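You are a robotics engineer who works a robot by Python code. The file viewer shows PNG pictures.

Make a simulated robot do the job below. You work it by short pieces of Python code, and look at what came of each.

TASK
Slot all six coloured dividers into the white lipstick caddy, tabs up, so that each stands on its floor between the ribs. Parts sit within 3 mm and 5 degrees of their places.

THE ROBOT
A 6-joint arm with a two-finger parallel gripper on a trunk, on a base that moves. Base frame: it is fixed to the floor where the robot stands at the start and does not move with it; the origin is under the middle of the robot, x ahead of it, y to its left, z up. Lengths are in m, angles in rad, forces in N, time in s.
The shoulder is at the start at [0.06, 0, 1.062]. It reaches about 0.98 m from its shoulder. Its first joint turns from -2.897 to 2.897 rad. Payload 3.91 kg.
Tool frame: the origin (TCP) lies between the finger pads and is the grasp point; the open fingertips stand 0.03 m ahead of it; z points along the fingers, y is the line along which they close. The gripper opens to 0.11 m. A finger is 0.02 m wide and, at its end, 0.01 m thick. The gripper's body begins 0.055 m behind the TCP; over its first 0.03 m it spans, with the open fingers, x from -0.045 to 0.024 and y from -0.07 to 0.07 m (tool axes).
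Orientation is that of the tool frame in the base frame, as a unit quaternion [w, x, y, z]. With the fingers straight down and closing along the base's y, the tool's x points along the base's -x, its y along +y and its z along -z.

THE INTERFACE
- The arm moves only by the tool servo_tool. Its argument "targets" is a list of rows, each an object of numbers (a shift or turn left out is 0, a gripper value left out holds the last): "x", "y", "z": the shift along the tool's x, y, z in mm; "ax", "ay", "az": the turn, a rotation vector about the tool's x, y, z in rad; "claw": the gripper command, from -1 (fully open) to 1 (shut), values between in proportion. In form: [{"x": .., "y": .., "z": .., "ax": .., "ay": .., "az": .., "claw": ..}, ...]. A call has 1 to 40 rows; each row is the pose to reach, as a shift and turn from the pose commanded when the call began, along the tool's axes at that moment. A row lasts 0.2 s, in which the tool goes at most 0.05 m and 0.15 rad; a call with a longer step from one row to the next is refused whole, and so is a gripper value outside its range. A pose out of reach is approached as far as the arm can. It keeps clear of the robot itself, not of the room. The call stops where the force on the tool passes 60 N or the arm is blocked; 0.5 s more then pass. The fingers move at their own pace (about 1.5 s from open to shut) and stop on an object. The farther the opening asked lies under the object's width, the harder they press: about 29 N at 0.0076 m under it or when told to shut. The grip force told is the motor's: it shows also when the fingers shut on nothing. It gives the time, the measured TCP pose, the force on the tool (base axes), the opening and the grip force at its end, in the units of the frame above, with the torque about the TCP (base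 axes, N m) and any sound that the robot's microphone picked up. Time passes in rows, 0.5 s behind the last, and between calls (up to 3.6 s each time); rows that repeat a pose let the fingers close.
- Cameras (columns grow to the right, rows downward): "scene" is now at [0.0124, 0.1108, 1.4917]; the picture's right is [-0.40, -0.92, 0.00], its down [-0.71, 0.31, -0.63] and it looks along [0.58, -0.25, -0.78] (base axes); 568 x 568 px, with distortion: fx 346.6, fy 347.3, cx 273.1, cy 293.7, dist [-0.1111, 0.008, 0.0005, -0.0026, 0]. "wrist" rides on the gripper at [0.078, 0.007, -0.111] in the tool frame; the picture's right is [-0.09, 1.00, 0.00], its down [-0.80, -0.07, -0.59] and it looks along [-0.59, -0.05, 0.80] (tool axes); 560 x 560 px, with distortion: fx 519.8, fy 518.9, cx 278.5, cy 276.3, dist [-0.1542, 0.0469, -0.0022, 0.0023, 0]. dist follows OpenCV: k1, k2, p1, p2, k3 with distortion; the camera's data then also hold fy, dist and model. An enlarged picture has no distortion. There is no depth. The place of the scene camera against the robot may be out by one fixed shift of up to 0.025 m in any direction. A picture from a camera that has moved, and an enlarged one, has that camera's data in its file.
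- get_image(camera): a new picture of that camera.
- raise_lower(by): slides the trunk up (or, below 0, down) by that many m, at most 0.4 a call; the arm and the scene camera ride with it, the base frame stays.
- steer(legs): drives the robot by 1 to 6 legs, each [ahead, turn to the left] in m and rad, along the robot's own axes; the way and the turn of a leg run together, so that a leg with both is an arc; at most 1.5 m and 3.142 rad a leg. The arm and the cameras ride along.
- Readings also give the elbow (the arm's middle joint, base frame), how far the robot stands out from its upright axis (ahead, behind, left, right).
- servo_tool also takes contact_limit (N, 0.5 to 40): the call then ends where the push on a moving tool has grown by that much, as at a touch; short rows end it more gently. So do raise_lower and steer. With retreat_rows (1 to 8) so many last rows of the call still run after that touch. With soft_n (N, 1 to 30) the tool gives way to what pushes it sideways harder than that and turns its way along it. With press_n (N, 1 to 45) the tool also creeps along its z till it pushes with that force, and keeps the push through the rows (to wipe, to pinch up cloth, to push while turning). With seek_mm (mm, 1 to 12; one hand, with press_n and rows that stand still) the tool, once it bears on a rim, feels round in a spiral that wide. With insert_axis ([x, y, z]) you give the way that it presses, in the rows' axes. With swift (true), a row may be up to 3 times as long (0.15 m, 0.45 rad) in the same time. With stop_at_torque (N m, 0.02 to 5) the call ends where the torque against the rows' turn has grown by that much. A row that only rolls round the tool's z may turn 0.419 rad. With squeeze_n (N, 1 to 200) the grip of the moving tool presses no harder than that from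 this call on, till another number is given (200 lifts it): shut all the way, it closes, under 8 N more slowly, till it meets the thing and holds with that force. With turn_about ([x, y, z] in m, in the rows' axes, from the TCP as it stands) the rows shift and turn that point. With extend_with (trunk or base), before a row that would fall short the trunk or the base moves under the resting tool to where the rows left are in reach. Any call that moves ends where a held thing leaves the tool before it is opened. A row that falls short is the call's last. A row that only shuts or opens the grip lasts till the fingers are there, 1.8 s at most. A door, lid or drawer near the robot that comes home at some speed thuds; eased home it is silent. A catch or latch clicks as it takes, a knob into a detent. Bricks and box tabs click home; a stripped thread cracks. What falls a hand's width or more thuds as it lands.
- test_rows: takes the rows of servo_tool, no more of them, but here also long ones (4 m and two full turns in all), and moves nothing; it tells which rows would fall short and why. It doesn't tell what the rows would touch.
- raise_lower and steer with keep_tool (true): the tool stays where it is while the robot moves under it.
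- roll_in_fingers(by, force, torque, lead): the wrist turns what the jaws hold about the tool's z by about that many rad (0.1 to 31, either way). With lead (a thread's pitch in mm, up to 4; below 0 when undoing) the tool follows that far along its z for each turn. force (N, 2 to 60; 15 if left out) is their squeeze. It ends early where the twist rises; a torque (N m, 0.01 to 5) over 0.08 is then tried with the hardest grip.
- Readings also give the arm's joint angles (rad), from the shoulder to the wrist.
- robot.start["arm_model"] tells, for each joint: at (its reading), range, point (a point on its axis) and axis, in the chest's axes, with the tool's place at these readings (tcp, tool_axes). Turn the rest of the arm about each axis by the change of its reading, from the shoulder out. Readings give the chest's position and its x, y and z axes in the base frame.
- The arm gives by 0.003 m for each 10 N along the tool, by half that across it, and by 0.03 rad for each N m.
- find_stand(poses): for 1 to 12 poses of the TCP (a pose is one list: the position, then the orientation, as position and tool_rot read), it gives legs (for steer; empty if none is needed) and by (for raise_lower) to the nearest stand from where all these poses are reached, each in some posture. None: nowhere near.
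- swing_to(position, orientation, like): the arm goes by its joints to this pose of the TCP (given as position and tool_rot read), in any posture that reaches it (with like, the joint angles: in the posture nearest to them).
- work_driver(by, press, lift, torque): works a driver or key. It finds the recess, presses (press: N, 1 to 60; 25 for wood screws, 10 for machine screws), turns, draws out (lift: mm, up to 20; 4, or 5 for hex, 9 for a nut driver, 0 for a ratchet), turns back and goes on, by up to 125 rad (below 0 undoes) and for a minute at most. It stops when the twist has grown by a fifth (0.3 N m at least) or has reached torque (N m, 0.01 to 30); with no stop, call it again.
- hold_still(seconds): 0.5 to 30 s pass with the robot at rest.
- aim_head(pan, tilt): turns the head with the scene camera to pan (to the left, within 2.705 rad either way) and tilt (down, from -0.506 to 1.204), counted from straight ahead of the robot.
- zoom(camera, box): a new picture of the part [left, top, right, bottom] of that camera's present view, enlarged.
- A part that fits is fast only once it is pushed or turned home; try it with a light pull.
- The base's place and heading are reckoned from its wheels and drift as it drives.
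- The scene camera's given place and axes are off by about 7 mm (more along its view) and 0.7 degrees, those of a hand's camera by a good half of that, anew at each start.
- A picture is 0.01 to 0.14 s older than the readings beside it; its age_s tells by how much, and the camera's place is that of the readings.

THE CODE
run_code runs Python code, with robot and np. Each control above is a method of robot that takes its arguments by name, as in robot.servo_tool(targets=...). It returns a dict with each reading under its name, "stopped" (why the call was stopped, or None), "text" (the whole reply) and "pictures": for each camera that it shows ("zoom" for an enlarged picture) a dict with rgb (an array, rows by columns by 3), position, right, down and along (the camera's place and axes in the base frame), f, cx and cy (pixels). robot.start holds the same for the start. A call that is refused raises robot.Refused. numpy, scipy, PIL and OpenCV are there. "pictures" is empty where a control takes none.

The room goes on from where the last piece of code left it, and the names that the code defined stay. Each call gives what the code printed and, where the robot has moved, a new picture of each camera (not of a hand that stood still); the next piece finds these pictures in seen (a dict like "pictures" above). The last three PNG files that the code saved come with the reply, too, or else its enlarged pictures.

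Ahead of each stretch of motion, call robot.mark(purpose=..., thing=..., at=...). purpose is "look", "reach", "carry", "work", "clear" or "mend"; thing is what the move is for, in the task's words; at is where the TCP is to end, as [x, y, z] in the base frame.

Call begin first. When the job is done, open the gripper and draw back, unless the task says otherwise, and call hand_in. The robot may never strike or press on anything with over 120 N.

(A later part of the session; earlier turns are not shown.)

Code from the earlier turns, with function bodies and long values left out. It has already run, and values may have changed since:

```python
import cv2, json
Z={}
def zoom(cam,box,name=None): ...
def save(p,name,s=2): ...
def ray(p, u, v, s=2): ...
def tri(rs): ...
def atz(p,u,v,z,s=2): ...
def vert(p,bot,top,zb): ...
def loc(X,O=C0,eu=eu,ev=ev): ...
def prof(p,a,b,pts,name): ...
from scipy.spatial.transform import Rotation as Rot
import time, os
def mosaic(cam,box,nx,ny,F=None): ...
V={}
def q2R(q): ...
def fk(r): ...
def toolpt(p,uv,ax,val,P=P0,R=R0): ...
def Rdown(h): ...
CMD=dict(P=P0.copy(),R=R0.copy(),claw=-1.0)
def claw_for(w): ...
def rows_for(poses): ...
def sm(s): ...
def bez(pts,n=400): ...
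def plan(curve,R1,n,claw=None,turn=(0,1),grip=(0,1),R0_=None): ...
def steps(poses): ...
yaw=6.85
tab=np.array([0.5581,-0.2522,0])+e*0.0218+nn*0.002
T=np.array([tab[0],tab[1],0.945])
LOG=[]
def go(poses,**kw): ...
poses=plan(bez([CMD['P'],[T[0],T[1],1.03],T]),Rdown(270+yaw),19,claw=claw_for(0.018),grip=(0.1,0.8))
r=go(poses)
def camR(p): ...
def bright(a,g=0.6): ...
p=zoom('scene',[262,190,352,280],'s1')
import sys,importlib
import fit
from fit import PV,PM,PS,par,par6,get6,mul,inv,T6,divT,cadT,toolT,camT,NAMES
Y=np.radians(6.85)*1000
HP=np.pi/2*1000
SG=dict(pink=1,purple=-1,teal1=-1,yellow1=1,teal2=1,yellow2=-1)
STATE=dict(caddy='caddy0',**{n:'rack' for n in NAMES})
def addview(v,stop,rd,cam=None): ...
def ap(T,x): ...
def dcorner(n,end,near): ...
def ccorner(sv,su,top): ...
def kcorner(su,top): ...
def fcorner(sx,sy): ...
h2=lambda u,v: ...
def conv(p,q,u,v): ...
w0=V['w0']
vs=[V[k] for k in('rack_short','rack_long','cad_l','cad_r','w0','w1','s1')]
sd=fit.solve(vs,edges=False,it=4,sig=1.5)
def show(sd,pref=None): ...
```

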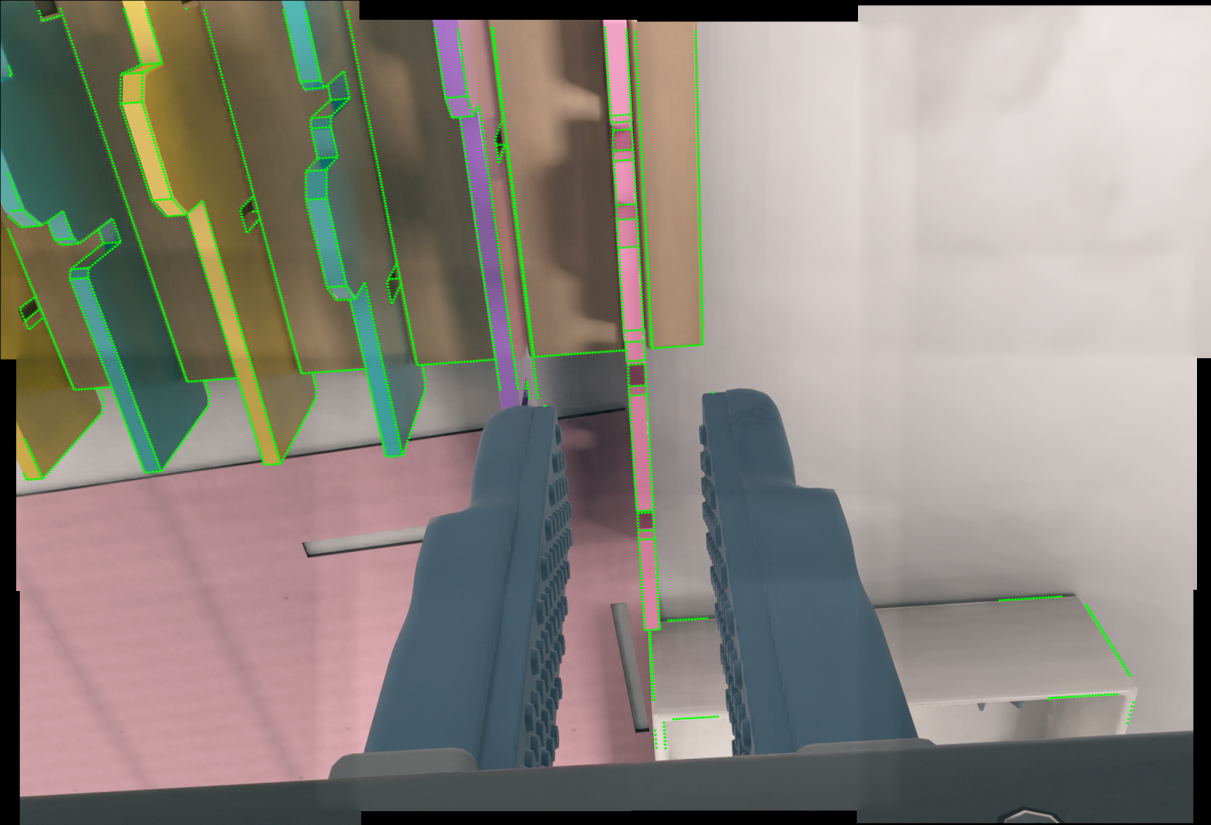

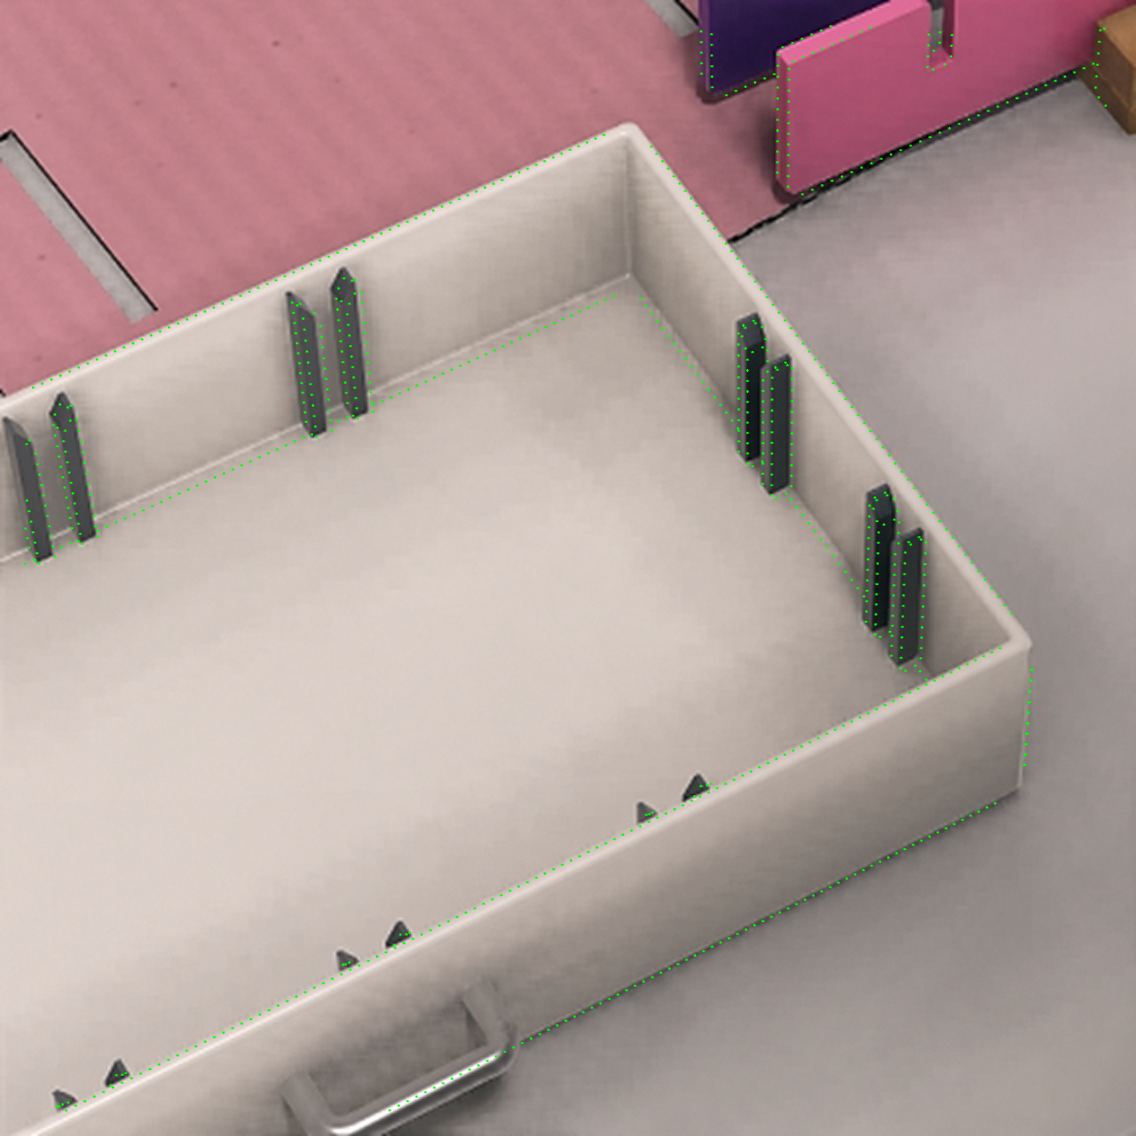

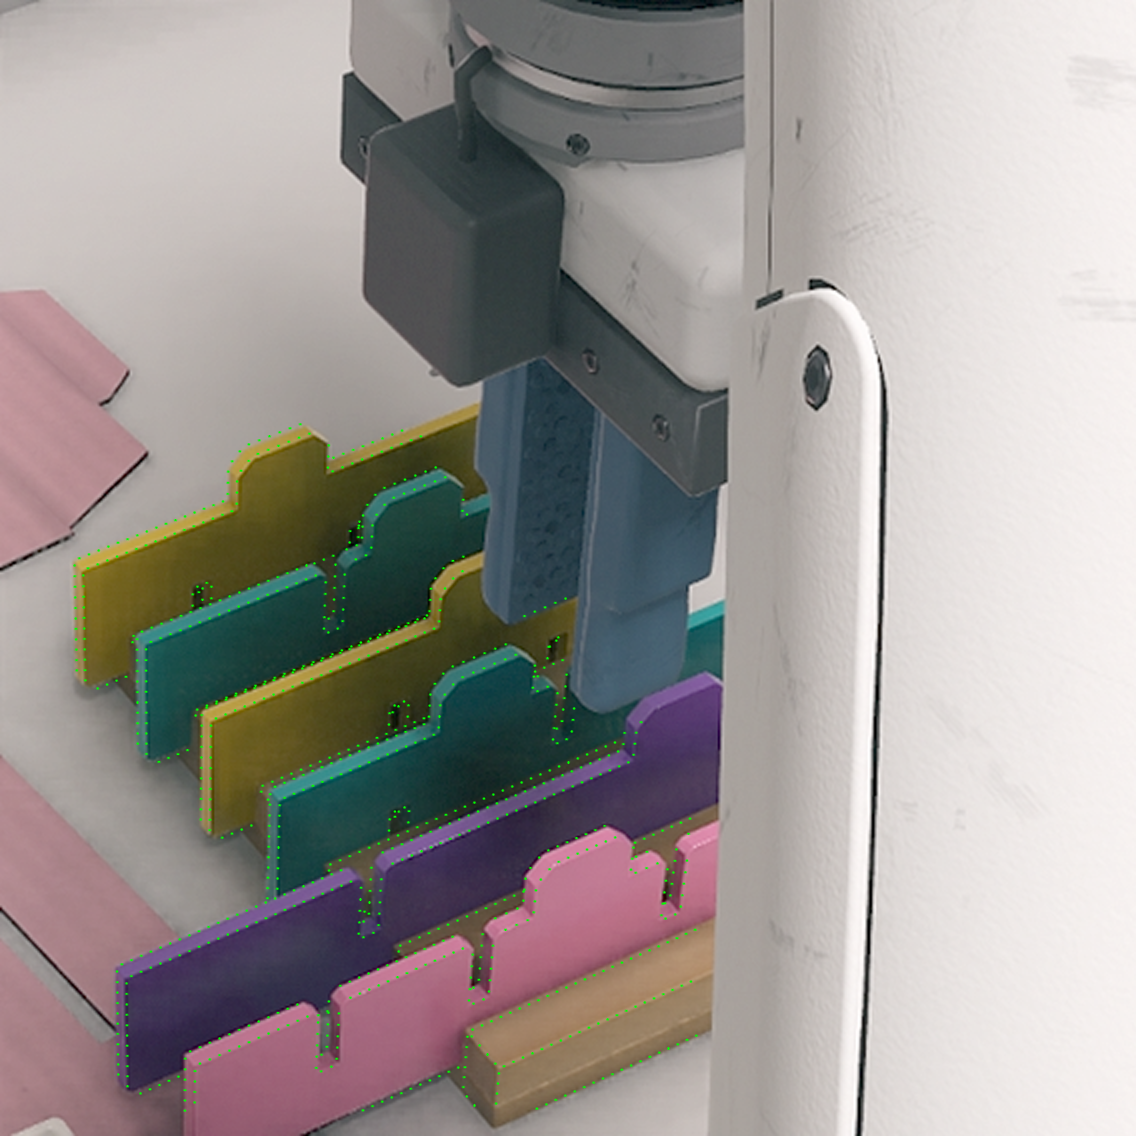

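```python
_cad=fit.caddy
def caddy2(P): return _cad(P)+[('occ',fit.box(-P['Wi']/2-.5,P['Wi']/2+.5,-P['Li']/2-.5,P['Li']/2+.5,0,P['fl']-.05))]
fit.caddy=caddy2
_vres=fit.vres; _match=fit.match
def vres2(P,v,edges=True):
    r_=_vres(P,v,edges)
    if edges and v.get('fpts'):
        r_=np.r_[r_,(fit.proj(camT(P,v),v,np.array([f(P,v) for f,uv in v['fpts']]))[0]-np.array([uv for f,uv in v['fpts']])).ravel()]
    return r_
def match2(P,v,R,kinds=None):
    _match(P,v,R,kinds)
    if v.get('fpts'): v['S']['w']=np.r_[v['S']['w'],np.full(2*len(v['fpts']),3.)]
fit.vres=vres2; fit.match=match2
V['w0']['fpts']=V['w0']['pts'][-4:]; V['w1']['fpts']=V['w1']['pts'][-2:]
for n in('u0','u1','u2','u3','v0','v1','tabl','tabs','tw','pitch'): PV[n]*=0.991
PV['rh']=40.5
def refine(vs,Rs=(6,4,3),free=None,verbose=True):
    for R_ in Rs:
        for v in vs: fit.match(PV,v,R_)
        sd=fit.solve(vs,free=free,it=1)
    if verbose: print([(v['stop'],len(v['S']['a']),round(float(np.median(abs(fit.vres(PV,v)))),2)) for v in vs])
    return sd
t0=time.time(); sd=refine(vs,(5,4,3,3)); show(sd); print(time.time()-t0)
save(fit.overlay(V['w0'],s=.8),'a.png',1); save(fit.overlay(V['cad_l'],s=2,g=1),'b.png',1)
```

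```text
[('0', 892, 0.28), ('0', 758, 0.19), ('0', 315, 0.37), ('0', 362, 0.22), ('0', 157, 0.12), ('1', 1577, 0.44), ('1', 444, 0.21)]
zt=800.03(1.34)  hb=6.97(0.36)  H=36.03(0.34)  t=4.02(0.05)  Ll=232.02(1.19)  Ls=123.00(0.62)  sw=5.08(0.14)  sc=1.52(0.17)  sd=18.50(0.33)  bc=1.89(0.92)  bcz=2.17(0.86)  tw=24.05(0.23)  th=13.20(0.19)  tc=3.98(0.18)  tabl=22.02(0.26)  tabs=-9.06(0.15)  u0=-55.54(0.36)  u1=-2.11(0.21)  u2=46.28(0.32)  u3=83.53(0.47)  v0=-30.20(0.22)  v1=12.11(0.15)  Wi=125.30(0.70)  Li=234.17(1.21)  wt=2.75(0.21)  Hc=42.35(0.50)  fl=3.54(0.79)  wr=0.96(0.36)  rg=5.24(0.30)  rw=2.98(0.24)  rh=40.26(0.83)  rcw=2.33(0.46)  rch=3.90(0.87)  rd=4.19(0.25)  fx=9.74(0.07)  fz=29.94(0.50)  fdy=0.99(0.18)  pitch=28.26(0.14)  kg=5.20(0.98)  kl=100.26(0.81)  kw=12.90(0.12)  kh=18.92(0.36)  wc.x=74.58(0.41)  wc.y=3.86(0.29)  wc.z=-107.31(0.79)  wc.a=10.11(1.42)  wc.b=3.75(1.96)  wc.c=-1.15(1.34)  sc.x=6.25(2.93)  sc.y=-6.57(2.66)  sc.z=-3.27(3.11)  sc.a=5.54(1.90)  sc.b=1.96(2.29)  sc.c=-7.03(2.17)  caddy0.x=468.09(0.79)  caddy0.y=0.23(1.42)  caddy0.c=110.37(2.42)  rack.x=559.56(0.70)  rack.y=-257.09(0.65)  rack.c=106.00(2.21)  rack_pink.x=560.14(0.54)  rack_pink.y=-256.86(0.59)  rack_pink.a=-0.66(4.75)  rack_pink.c=1676.33(2.14)  rack_purple.x=588.23(0.59)  rack_purple.y=-254.07(0.61)  rack_purple.a=0.70(4.90)  rack_purple.c=-1465.32(2.67)  rack_teal1.x=616.26(0.66)  rack_teal1.y=-250.97(0.60)  rack_teal1.a=1.60(4.66)  rack_teal1.c=-1465.32(2.63)  rack_yellow1.x=644.33(0.76)  rack_yellow1.y=-248.05(0.63)  rack_yellow1.a=-2.96(5.16)  rack_yellow1.c=1676.20(2.74)  rack_teal2.x=672.45(0.87)  rack_teal2.y=-245.10(0.66)  rack_teal2.a=-4.10(5.99)  rack_teal2.c=1677.36(3.29)  rack_yellow2.x=700.34(1.00)  rack_yellow2.y=-242.14(0.69)  rack_yellow2.a=2.59(7.31)  rack_yellow2.c=-1465.99(4.79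)  tcp_0.x=-0.09(0.49)  tcp_0.y=-0.03(0.47)  tcp_0.z=-0.10(0.49)  tcp_0.a=-0.30(1.42)  tcp_0.b=0.46(1.41)  tcp_0.c=0.13(1.41)  op_0=110.17(0.29)  tcp_1.x=0.08(0.49)  tcp_1.y=0.07(0.47)  tcp_1.z=0.11(0.49)  tcp_1.a=0.40(1.38)  tcp_1.b=-0.06(1.31)  tcp_1.c=0.30(1.46)  op_1=19.26(0.27)  sc_1.x=0.01(0.29)  sc_1.y=-0.00(0.29)  sc_1.z=0.00(0.29)  sc_1.a=-0.01(0.67)  sc_1.b=-0.07(0.46)  sc_1.c=-0.02(0.72)
5.05211329460144
at 4 s; pictures: a.png, b.png
```

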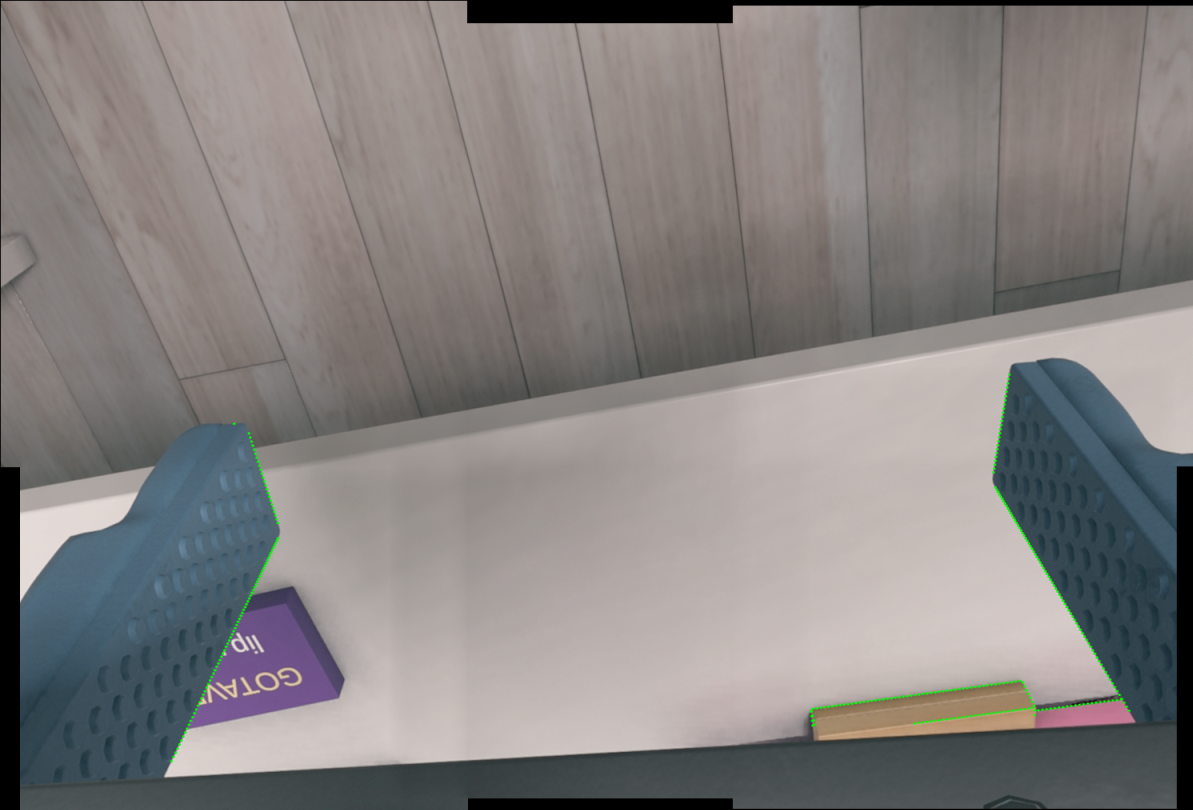

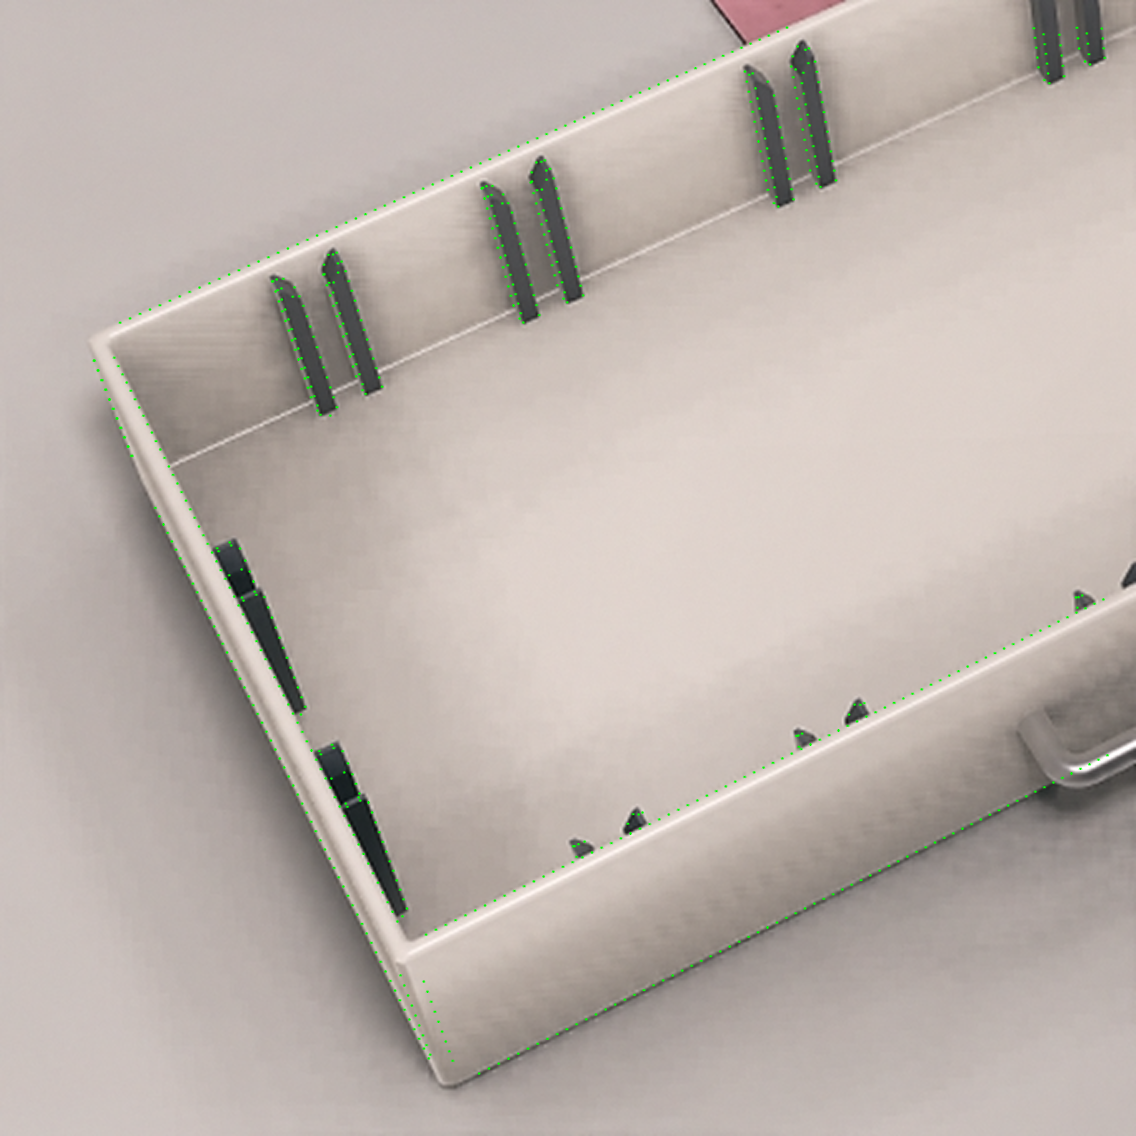

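```python
def est(v): T=toolT(PV,v); return T[0]/1000,T[1]
def sync(v): CMD['P'],CMD['R']=est(v)
def grasp_pose(n,v,heading):
    T=divT(PV,v,n); tb=PV['tabl'] if n in('pink','purple') else PV['tabs']
    P=ap(T,[tb,0,PV['H']-4.5])/1000+np.array([0,0,0.030]); h=np.degrees(np.arctan2(T[1][1,0],T[1][0,0]))
    h=h+180*round((heading-h)/180); return P,Rdown(h)
def rep(r):
    R=q2R(r['tool_rot']);Pf,Rf=fk(r)
    print('t',r['t'],'pos',r['position'],'err mm',np.round((np.array(r['position'])-r['cmdP'])*1000,1),'fk',np.round((Pf-r['cmdP'])*1000,1),'rot err mrad',np.round(Rot.from_matrix(R@r['cmdR'].T).as_rotvec()*1000,1),np.round(Rot.from_matrix(Rf@r['cmdR'].T).as_rotvec()*1000,1),'F',r['ft_force'],'M',r['wrist_torque'],'open',r['opening'],r['grasp_force'],'chest',r['chest position'],{k:r[k] for k in r if 'sound' in k or 'mean' in k})
def wsnap(name,r,nx=4,ny=3):
    v=mosaic('wrist',[0,0,560,380],nx,ny); V['w'+name]=addview(v,name,r); return v
sync(V['w1'])
G,GR=grasp_pose('pink',V['w1'],277); print(G)
poses=plan(bez([CMD['P'],G+[0,0,0.055],G+[0,0,0.04],G+[0,0,0.02],G]),GR,8,turn=(0,.6))
r=go(poses); rep(r)
v=wsnap('2',r); vs.append(v)
sd=refine([v],(14,8,4),free=lambda n:n.startswith('tcp_')); show(sd)
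sd=refine(vs,(4,3)); show(sd,('wc','zt','Ll','rack_pink','caddy','tcp'))
def rel(n,v):
    T=mul(inv(mul(toolT(PV,v),fit.FLIP)),divT(PV,v,n)); return np.r_[T[0],Rot.from_matrix(T[1]).as_euler('xyz')*1000]
print('pink in tool',rel('pink',v))
save(fit.overlay(v,s=.6),'a.png',1)
```

```text
[ 0.5578 -0.235   0.8685]
t 6.0 pos [0.5585, -0.2355, 0.8669] err mm [ 0.7 -0.5 -1.6] fk [ 1.1 -0.7 -0.2] rot err mrad [-2.7 -3.   2. ] [-3.2 -2.2  1.2] F [-0.2, -0.6, 0.8] M [0.01, 0.01, 0.01] open 0.0193 0.1 chest [0.001, 0.0004, 1.0619] {}
[('2', 1536, 0.88)]
tcp_2.x=0.22(0.03)  tcp_2.y=0.73(0.06)  tcp_2.z=0.58(0.07)  tcp_2.a=0.24(0.93)  tcp_2.b=1.23(0.68)  tcp_2.c=1.88(0.43)
[('0', 892, 0.29), ('0', 761, 0.21), ('0', 315, 0.36), ('0', 362, 0.24), ('0', 157, 0.14), ('1', 1626, 0.4), ('1', 445, 0.21), ('2', 1551, 0.34)]
zt=799.53(1.12)  Ll=232.20(1.09)  wc.x=74.57(0.38)  wc.y=4.01(0.26)  wc.z=-107.37(0.78)  wc.a=10.89(1.26)  wc.b=4.05(1.57)  wc.c=-0.69(1.29)  caddy0.x=468.29(0.67)  caddy0.y=0.24(1.30)  caddy0.c=109.35(2.21)  rack_pink.x=559.98(0.36)  rack_pink.y=-257.13(0.50)  rack_pink.a=3.98(1.93)  rack_pink.c=1675.06(1.73)  tcp_0.x=-0.14(0.48)  tcp_0.y=-0.06(0.47)  tcp_0.z=-0.16(0.48)  tcp_0.a=-0.41(1.40)  tcp_0.b=0.74(1.37)  tcp_0.c=0.11(1.39)  tcp_1.x=-0.08(0.35)  tcp_1.y=-0.28(0.36)  tcp_1.z=-0.05(0.41)  tcp_1.a=0.17(1.26)  tcp_1.b=-1.00(1.10)  tcp_1.c=-0.62(1.10)  tcp_2.x=0.21(0.35)  tcp_2.y=0.37(0.35)  tcp_2.z=0.22(0.37)  tcp_2.a=0.49(1.24)  tcp_2.b=0.70(1.12)  tcp_2.c=0.97(1.10)
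pink in tool [  21.8477   -1.2154  -60.6159    5.6109   -2.6268 3137.7273]
at 6 s; pictures: scene, wrist, a.png
```

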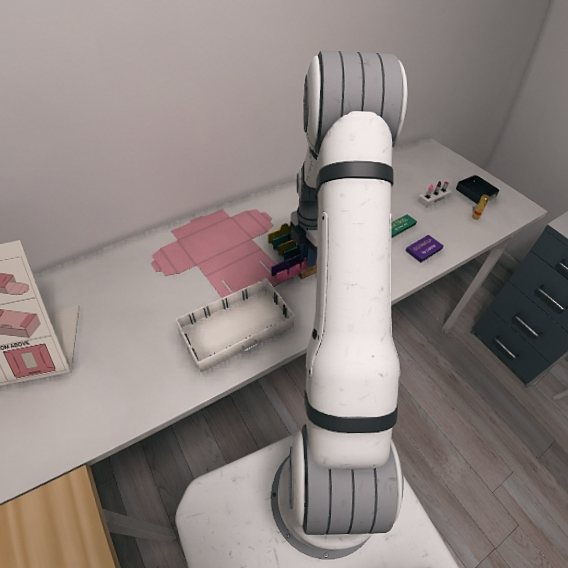

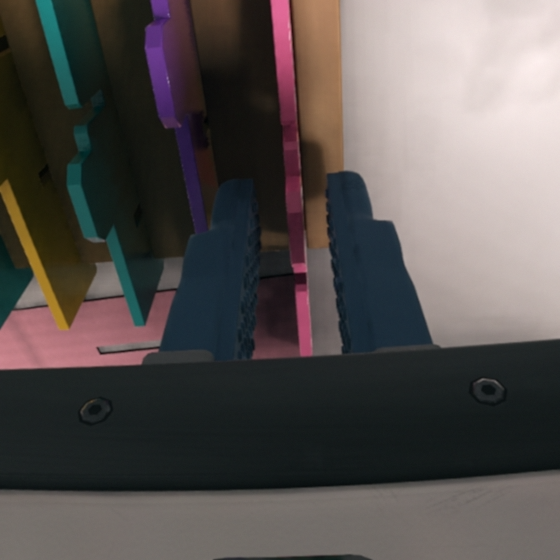

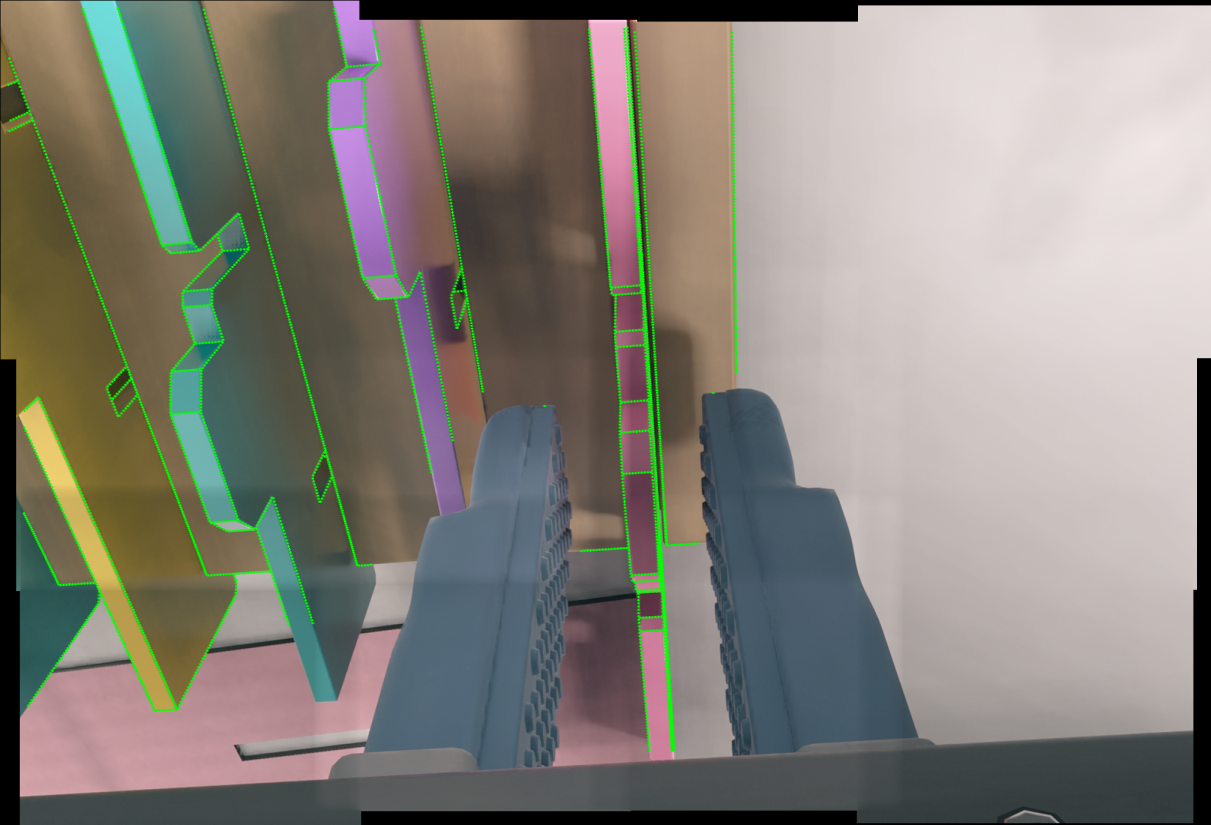

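```python
v['fpts']=V['w1']['fpts']
sync(v); G,GR=grasp_pose('pink',v,277); G[2]=CMD['P'][2]; print(G,CMD['P'])
r=go([(G,GR,None),(G,GR,1.0)]); rep(r)
v=wsnap('3',r); vs.append(v)
def to_hand(n,v):
    x=rel(n,v); par6('hand_'+n,[x[0],0,x[2],0,x[4],1000*np.pi*round(x[5]/1000/np.pi)],[.7,.4,.7,6,8,6]); STATE[n]='hand'
v['skip']=['pink']; sd=refine([v],(14,8,4),free=lambda n:n.startswith('tcp_')); show(sd); print(rel('pink',v))
to_hand('pink',v); v['state']=dict(STATE); v['skip']=None
sd=refine([v],(8,4,3),free=lambda n:n.startswith(('tcp_','hand_'))); show(sd)
save(fit.overlay(v,s=.6),'a.png',1)
```

```text
[ 0.5578 -0.2352  0.8671] [ 0.5587 -0.2351  0.8671]
t 6.9 pos [0.557, -0.2352, 0.8677] err mm [-0.8 -0.   0.6] fk [0.3 0.2 1.7] rot err mrad [ 3.1 -5.5 -1. ] [ 1.2 -4.5 -0.8] F [0.5, -0.2, 1.3] M [0.07, 0.02, -0.01] open 0.0033 29.0 chest [0.0008, 0.0004, 1.0619] {}
[('3', 1202, 0.66)]
tcp_3.x=0.74(0.04)  tcp_3.y=0.25(0.07)  tcp_3.z=0.12(0.09)  tcp_3.a=-0.48(0.93)  tcp_3.b=2.44(0.73)  tcp_3.c=-0.55(0.50)
[   22.3747    -0.2143   -61.2263     6.7126     1.389  -3140.1438]
[('3', 1470, 0.41)]
tcp_3.x=0.87(0.04)  tcp_3.y=0.37(0.07)  tcp_3.z=-0.36(0.08)  tcp_3.a=0.73(0.91)  tcp_3.b=1.05(0.69)  tcp_3.c=-0.17(0.47)  hand_pink.x=22.25(0.34)  hand_pink.y=-0.16(0.05)  hand_pink.z=-60.89(0.55)  hand_pink.a=8.11(1.56)  hand_pink.b=2.09(6.51)  hand_pink.c=-3139.80(1.03)
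at 7 s; pictures: scene, wrist, a.png
```

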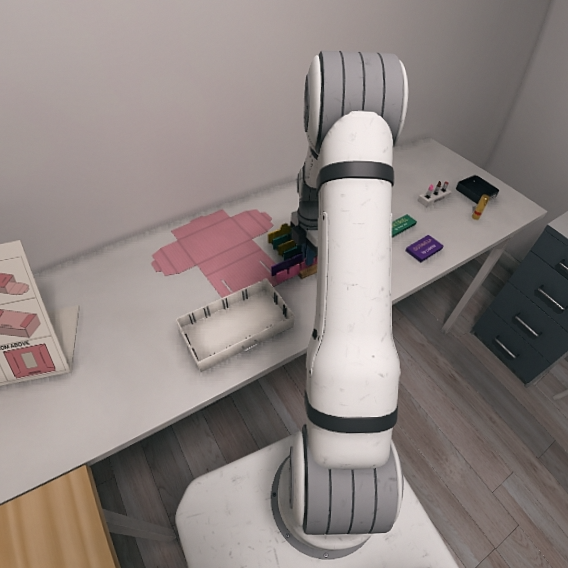

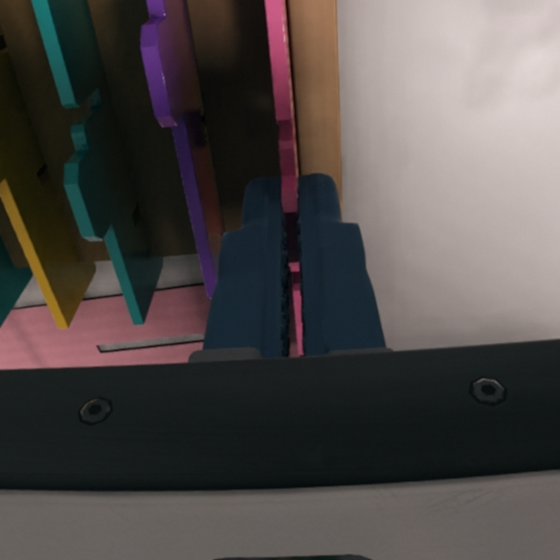

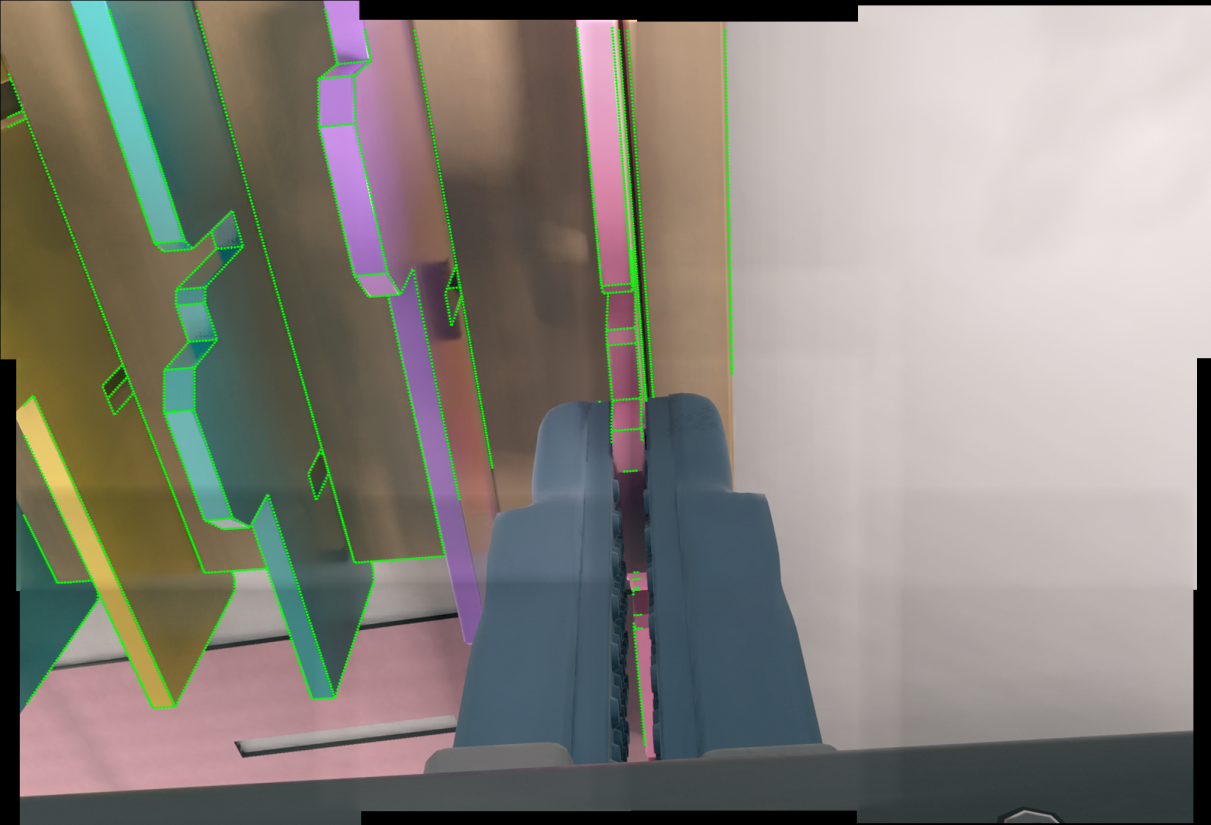

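```python
for k in ('w1','w2','w3'):
    v=V[k]; P,R=est(v); rd=v['read']
    print(k,P*1000,Rot.from_matrix(R@Rdown(276).T).as_rotvec()*1000,'cmd',rd['cmdP']*1000,Rot.from_matrix(rd['cmdR']@Rdown(276).T).as_rotvec()*1000,rd['joint angles'],rd['tool_rot'])
    print('   from cam',Rot.from_matrix(v['CR']@fit.RW.T@Rdown(276).T).as_rotvec()*1000,(v['position']-v['CR']@fit.RW.T@np.array([.078,.007,-.111]))*1000)
sd=refine(vs,(4,3)); show(sd,('wc','zt','Ll','rack_pink','caddy','tcp','hand','op'))
print(LOG[-1]['text'])
```

```text
w1 [ 558.0213 -230.4763  945.0517] [-0.3409  3.9533 13.7994] cmd [ 557.4856 -230.3171  945.    ] [ 0.      0.     14.8353] [0.433, 0.585, 0.0, 1.733, -0.003, 0.827, -2.121] [0.002, 0.748, -0.664, -0.002]
   from cam [-1.0029  5.0349 13.8168] [ 557.7684 -232.8347  944.2317]
w2 [ 558.7144 -235.1313  867.1202] [-2.4456 -1.8958  3.4049] cmd [ 557.7951 -234.9638  868.5257] [-0.      0.      0.8094] [0.442, 0.714, 0.0, 1.756, -0.003, 0.668, -2.117] [0.0, 0.744, -0.668, 0.002]
   from cam [-2.2385 -1.4356  4.5758] [ 557.6102 -236.6502  867.7231]
w3 [ 557.87   -234.8251  867.3406] [ 2.8782 -3.9645 -1.5352] cmd [ 557.8059 -235.1616  867.1202] [ 0.      0.     -0.4583] [0.443, 0.712, 0.0, 1.759, 0.005, 0.667, -2.121] [-0.003, 0.743, -0.67, 0.001]
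   from cam [ 2.5845 -4.6296 -1.2869] [ 555.3228 -236.0078  867.9987]
[('0', 889, 0.26), ('0', 761, 0.22), ('0', 315, 0.35), ('0', 361, 0.25), ('0', 157, 0.14), ('1', 1626, 0.5), ('1', 445, 0.23), ('2', 1587, 0.29), ('3', 1466, 0.33)]
zt=799.34(0.88)  Ll=232.20(1.01)  wc.x=74.49(0.33)  wc.y=4.04(0.23)  wc.z=-107.12(0.68)  wc.a=11.09(1.14)  wc.b=4.17(1.38)  wc.c=-0.62(1.14)  caddy0.x=468.02(0.60)  caddy0.y=0.22(1.15)  caddy0.c=109.46(2.07)  rack_pink.x=559.71(0.30)  rack_pink.y=-257.20(0.42)  rack_pink.a=3.70(1.71)  rack_pink.c=1674.91(1.53)  tcp_0.x=-0.19(0.48)  tcp_0.y=-0.04(0.47)  tcp_0.z=-0.20(0.48)  tcp_0.a=-0.40(1.39)  tcp_0.b=0.94(1.33)  tcp_0.c=0.21(1.38)  op_0=110.15(0.28)  tcp_1.x=-0.35(0.30)  tcp_1.y=-0.39(0.31)  tcp_1.z=0.08(0.37)  tcp_1.a=0.02(1.22)  tcp_1.b=-1.04(1.02)  tcp_1.c=-0.64(0.96)  op_1=19.29(0.22)  tcp_2.x=-0.06(0.29)  tcp_2.y=0.22(0.29)  tcp_2.z=0.38(0.30)  tcp_2.a=0.19(1.13)  tcp_2.b=0.49(0.98)  tcp_2.c=1.03(0.93)  op_2=19.29(0.22)  tcp_3.x=0.60(0.29)  tcp_3.y=0.24(0.29)  tcp_3.z=-0.25(0.30)  tcp_3.a=0.53(1.13)  tcp_3.b=0.67(1.01)  tcp_3.c=-0.04(0.96)  op_3=3.30(0.30)  hand_pink.x=22.28(0.40)  hand_pink.y=-0.15(0.07)  hand_pink.z=-60.98(0.60)  hand_pink.a=7.63(1.98)  hand_pink.b=2.29(6.62)  hand_pink.c=-3139.81(1.56)
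t: 6.9
position: [0.557, -0.2352, 0.8677]
tool_rot: [-0.003, 0.743, -0.67, 0.001]
ft_force: [0.5, -0.2, 1.3]
wrist_torque: [0.07, 0.02, -0.01]
opening: 0.0033
grasp_force: 29.0
joint angles: [0.443, 0.712, 0.0, 1.759, 0.005, 0.667, -2.121]
elbow: [0.3216, -0.1216, 1.34]
joints allow a turn about the tool's z of: [5.061, -0.873]
trunk travel left (down, up): [-0.487, 0.123]
robot x, y, heading: [-0.0018, -0.0028, 0.002]
stands out: [0.615, 0.26, 0.263, 0.338]
chest position: [0.0008, 0.0004, 1.0619]
chest axes: [[1.0, 0.0, -0.0001], [0.0, 1.0, 0.0], [0.0001, 0.0, 1.0]]
head pan, tilt: [-0.415, 0.888]
at 7 s; pictures: none, as the robot has not moved
```

```python
CMD['P']=np.array([0.5562,-0.2352,0.8683]); CMD['R']=Rot.from_rotvec(np.array([2.8,-2.05,-2.6])*1e-3).as_matrix()@Rdown(276)
BIAS=np.array([0.001,0,-0.0006])
def heading(R): return np.degrees(np.arctan2(R[1,0],R[0,0]))%360
SLOT=dict(pink='v0',purple='v1',teal1='u1',teal2='u3',yellow1='u2',yellow2='u0')
def home_T(n):
    k=SLOT[n]
    return (np.array([PV[k],0,PV['fl']]),fit.rv([0,0,HP])) if k[0]=='v' else (np.array([0,PV[k],PV['fl']]),np.eye(3))
def place_pose(n,v,off=(0,0)):
    C=cadT(PV,v); h=home_T(n); D=mul(C,(h[0]+np.r_[off,0],h[1])); x=get6(PV,'hand_'+n)
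    Th=T6(PV,'hand_'+n); mid=ap(Th,[0,0,8])
    Rt=D[1]@fit.rv([0,0,x[5]]).T
    return (ap(D,[0,0,8])-Rt@mid)/1000,Rt@fit.FLIP[1]
def rounded(pts,rads):
    pts=[np.array(p,float) for p in pts]; out=[pts[0][None]]
    for i in range(1,len(pts)-1):
        a,b,c=pts[i-1:i+2]; ra,rb=rads[i-1]
        out.append(bez([b+(a-b)/np.linalg.norm(a-b)*ra,b,b+(c-b)/np.linalg.norm(c-b)*rb],40))
    out.append(pts[-1][None]); return np.vstack(out)
def flow(P1,R1,ztop,n,up=(0,.4),hor=(.22,.95),down=(.65,1),claw=None,grip=(0,1),turn=None,rot=None):
    P0_,R0_=CMD['P'],CMD['R']; out=[]; turn=turn or hor
    dh=((heading(R1)-heading(R0_)+180)%360-180) if rot is None else rot+((heading(R1)-heading(R0_)-rot+180)%360-180)
    Rz=lambda a:Rot.from_rotvec([0,0,np.radians(a)]).as_matrix()
    rest=Rot.from_matrix((Rz(dh)@R0_).T@R1).as_rotvec()
    ph=lambda t,w:sm((t-w[0])/(w[1]-w[0]))
    def trap(t,w,a=.2):
        s=float(np.clip((t-w[0])/(w[1]-w[0]),0,1)); k=1/(1-a)
        return k*s*s/(2*a) if s<a else (1-k*(1-s)**2/(2*a) if s>1-a else k*(s-a/2))
    for i in range(1,n+1):
        t=i/n; P=P0_+(P1-P0_)*ph(t,hor); P[2]=P0_[2]+(ztop-P0_[2])*ph(t,up)+(P1[2]-ztop)*ph(t,down); a=trap(t,turn)
        cl=None if claw is None else CMD['claw']+(claw-CMD['claw'])*float(np.clip((t-grip[0])/(grip[1]-grip[0]),0,1))
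        out.append((P,Rz(dh*a)@R0_@Rot.from_rotvec(rest*a).as_matrix(),cl))
    return out
def err_in_caddy(n,v):
    T=mul(inv(mul(cadT(PV,v),home_T(n))),divT(PV,v,n)); L=PV['Ll' if n in('pink','purple') else 'Ls']/2
    print(n,'bottom ends off home (along, across, up) mm:',np.round(ap(T,[-L,0,0])+[L,0,0],2),np.round(ap(T,[L,0,0])-[L,0,0],2),'rot mrad',np.round(Rot.from_matrix(T[1]).as_rotvec()*1000,1))
Pp,Rp=place_pose('pink',V['w3']); print(Pp,heading(Rp))
poses=flow(Pp+[0,0,0.050]-BIAS,Rp,0.935,18,up=(0,.4),hor=(.25,.97),down=(.65,1))
print(steps(poses)); print(np.array([p[0] for p in poses])[:9])
robot.mark(purpose='carry',thing='pink divider',at=[float(a) for a in Pp])
r=go(poses); rep(r)
v=wsnap('4',r); vs.append(v)
save(fit.overlay(v,s=.7,g=.8),'a.png',1)
```

```text
[0.4356 0.0191 0.8638] 276.1692394762818
(np.float64(0.032375072567566686), 0.0006316378667412142)
[[ 0.5562 -0.2352  0.8718]
 [ 0.5562 -0.2352  0.8809]
 [ 0.5562 -0.2352  0.8934]
 [ 0.5562 -0.2352  0.9072]
 [ 0.5557 -0.2341  0.9201]
 [ 0.5517 -0.2258  0.9301]
 [ 0.5444 -0.2105  0.9348]
 [ 0.5344 -0.1896  0.935 ]
 [ 0.5224 -0.1645  0.935 ]]
t 10.7 pos [0.4343, 0.0181, 0.9135] err mm [-0.3 -1.  -0.9] fk [-0.1  0.7 -0.6] rot err mrad [1.2 4.3 2.7] [0.6 3.6 5. ] F [-0.1, -0.1, 0.3] M [0.0, 0.01, -0.02] open 0.0033 28.9 chest [0.0009, 0.0005, 1.0619] {}
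at 11 s; pictures: scene, wrist, a.png
```

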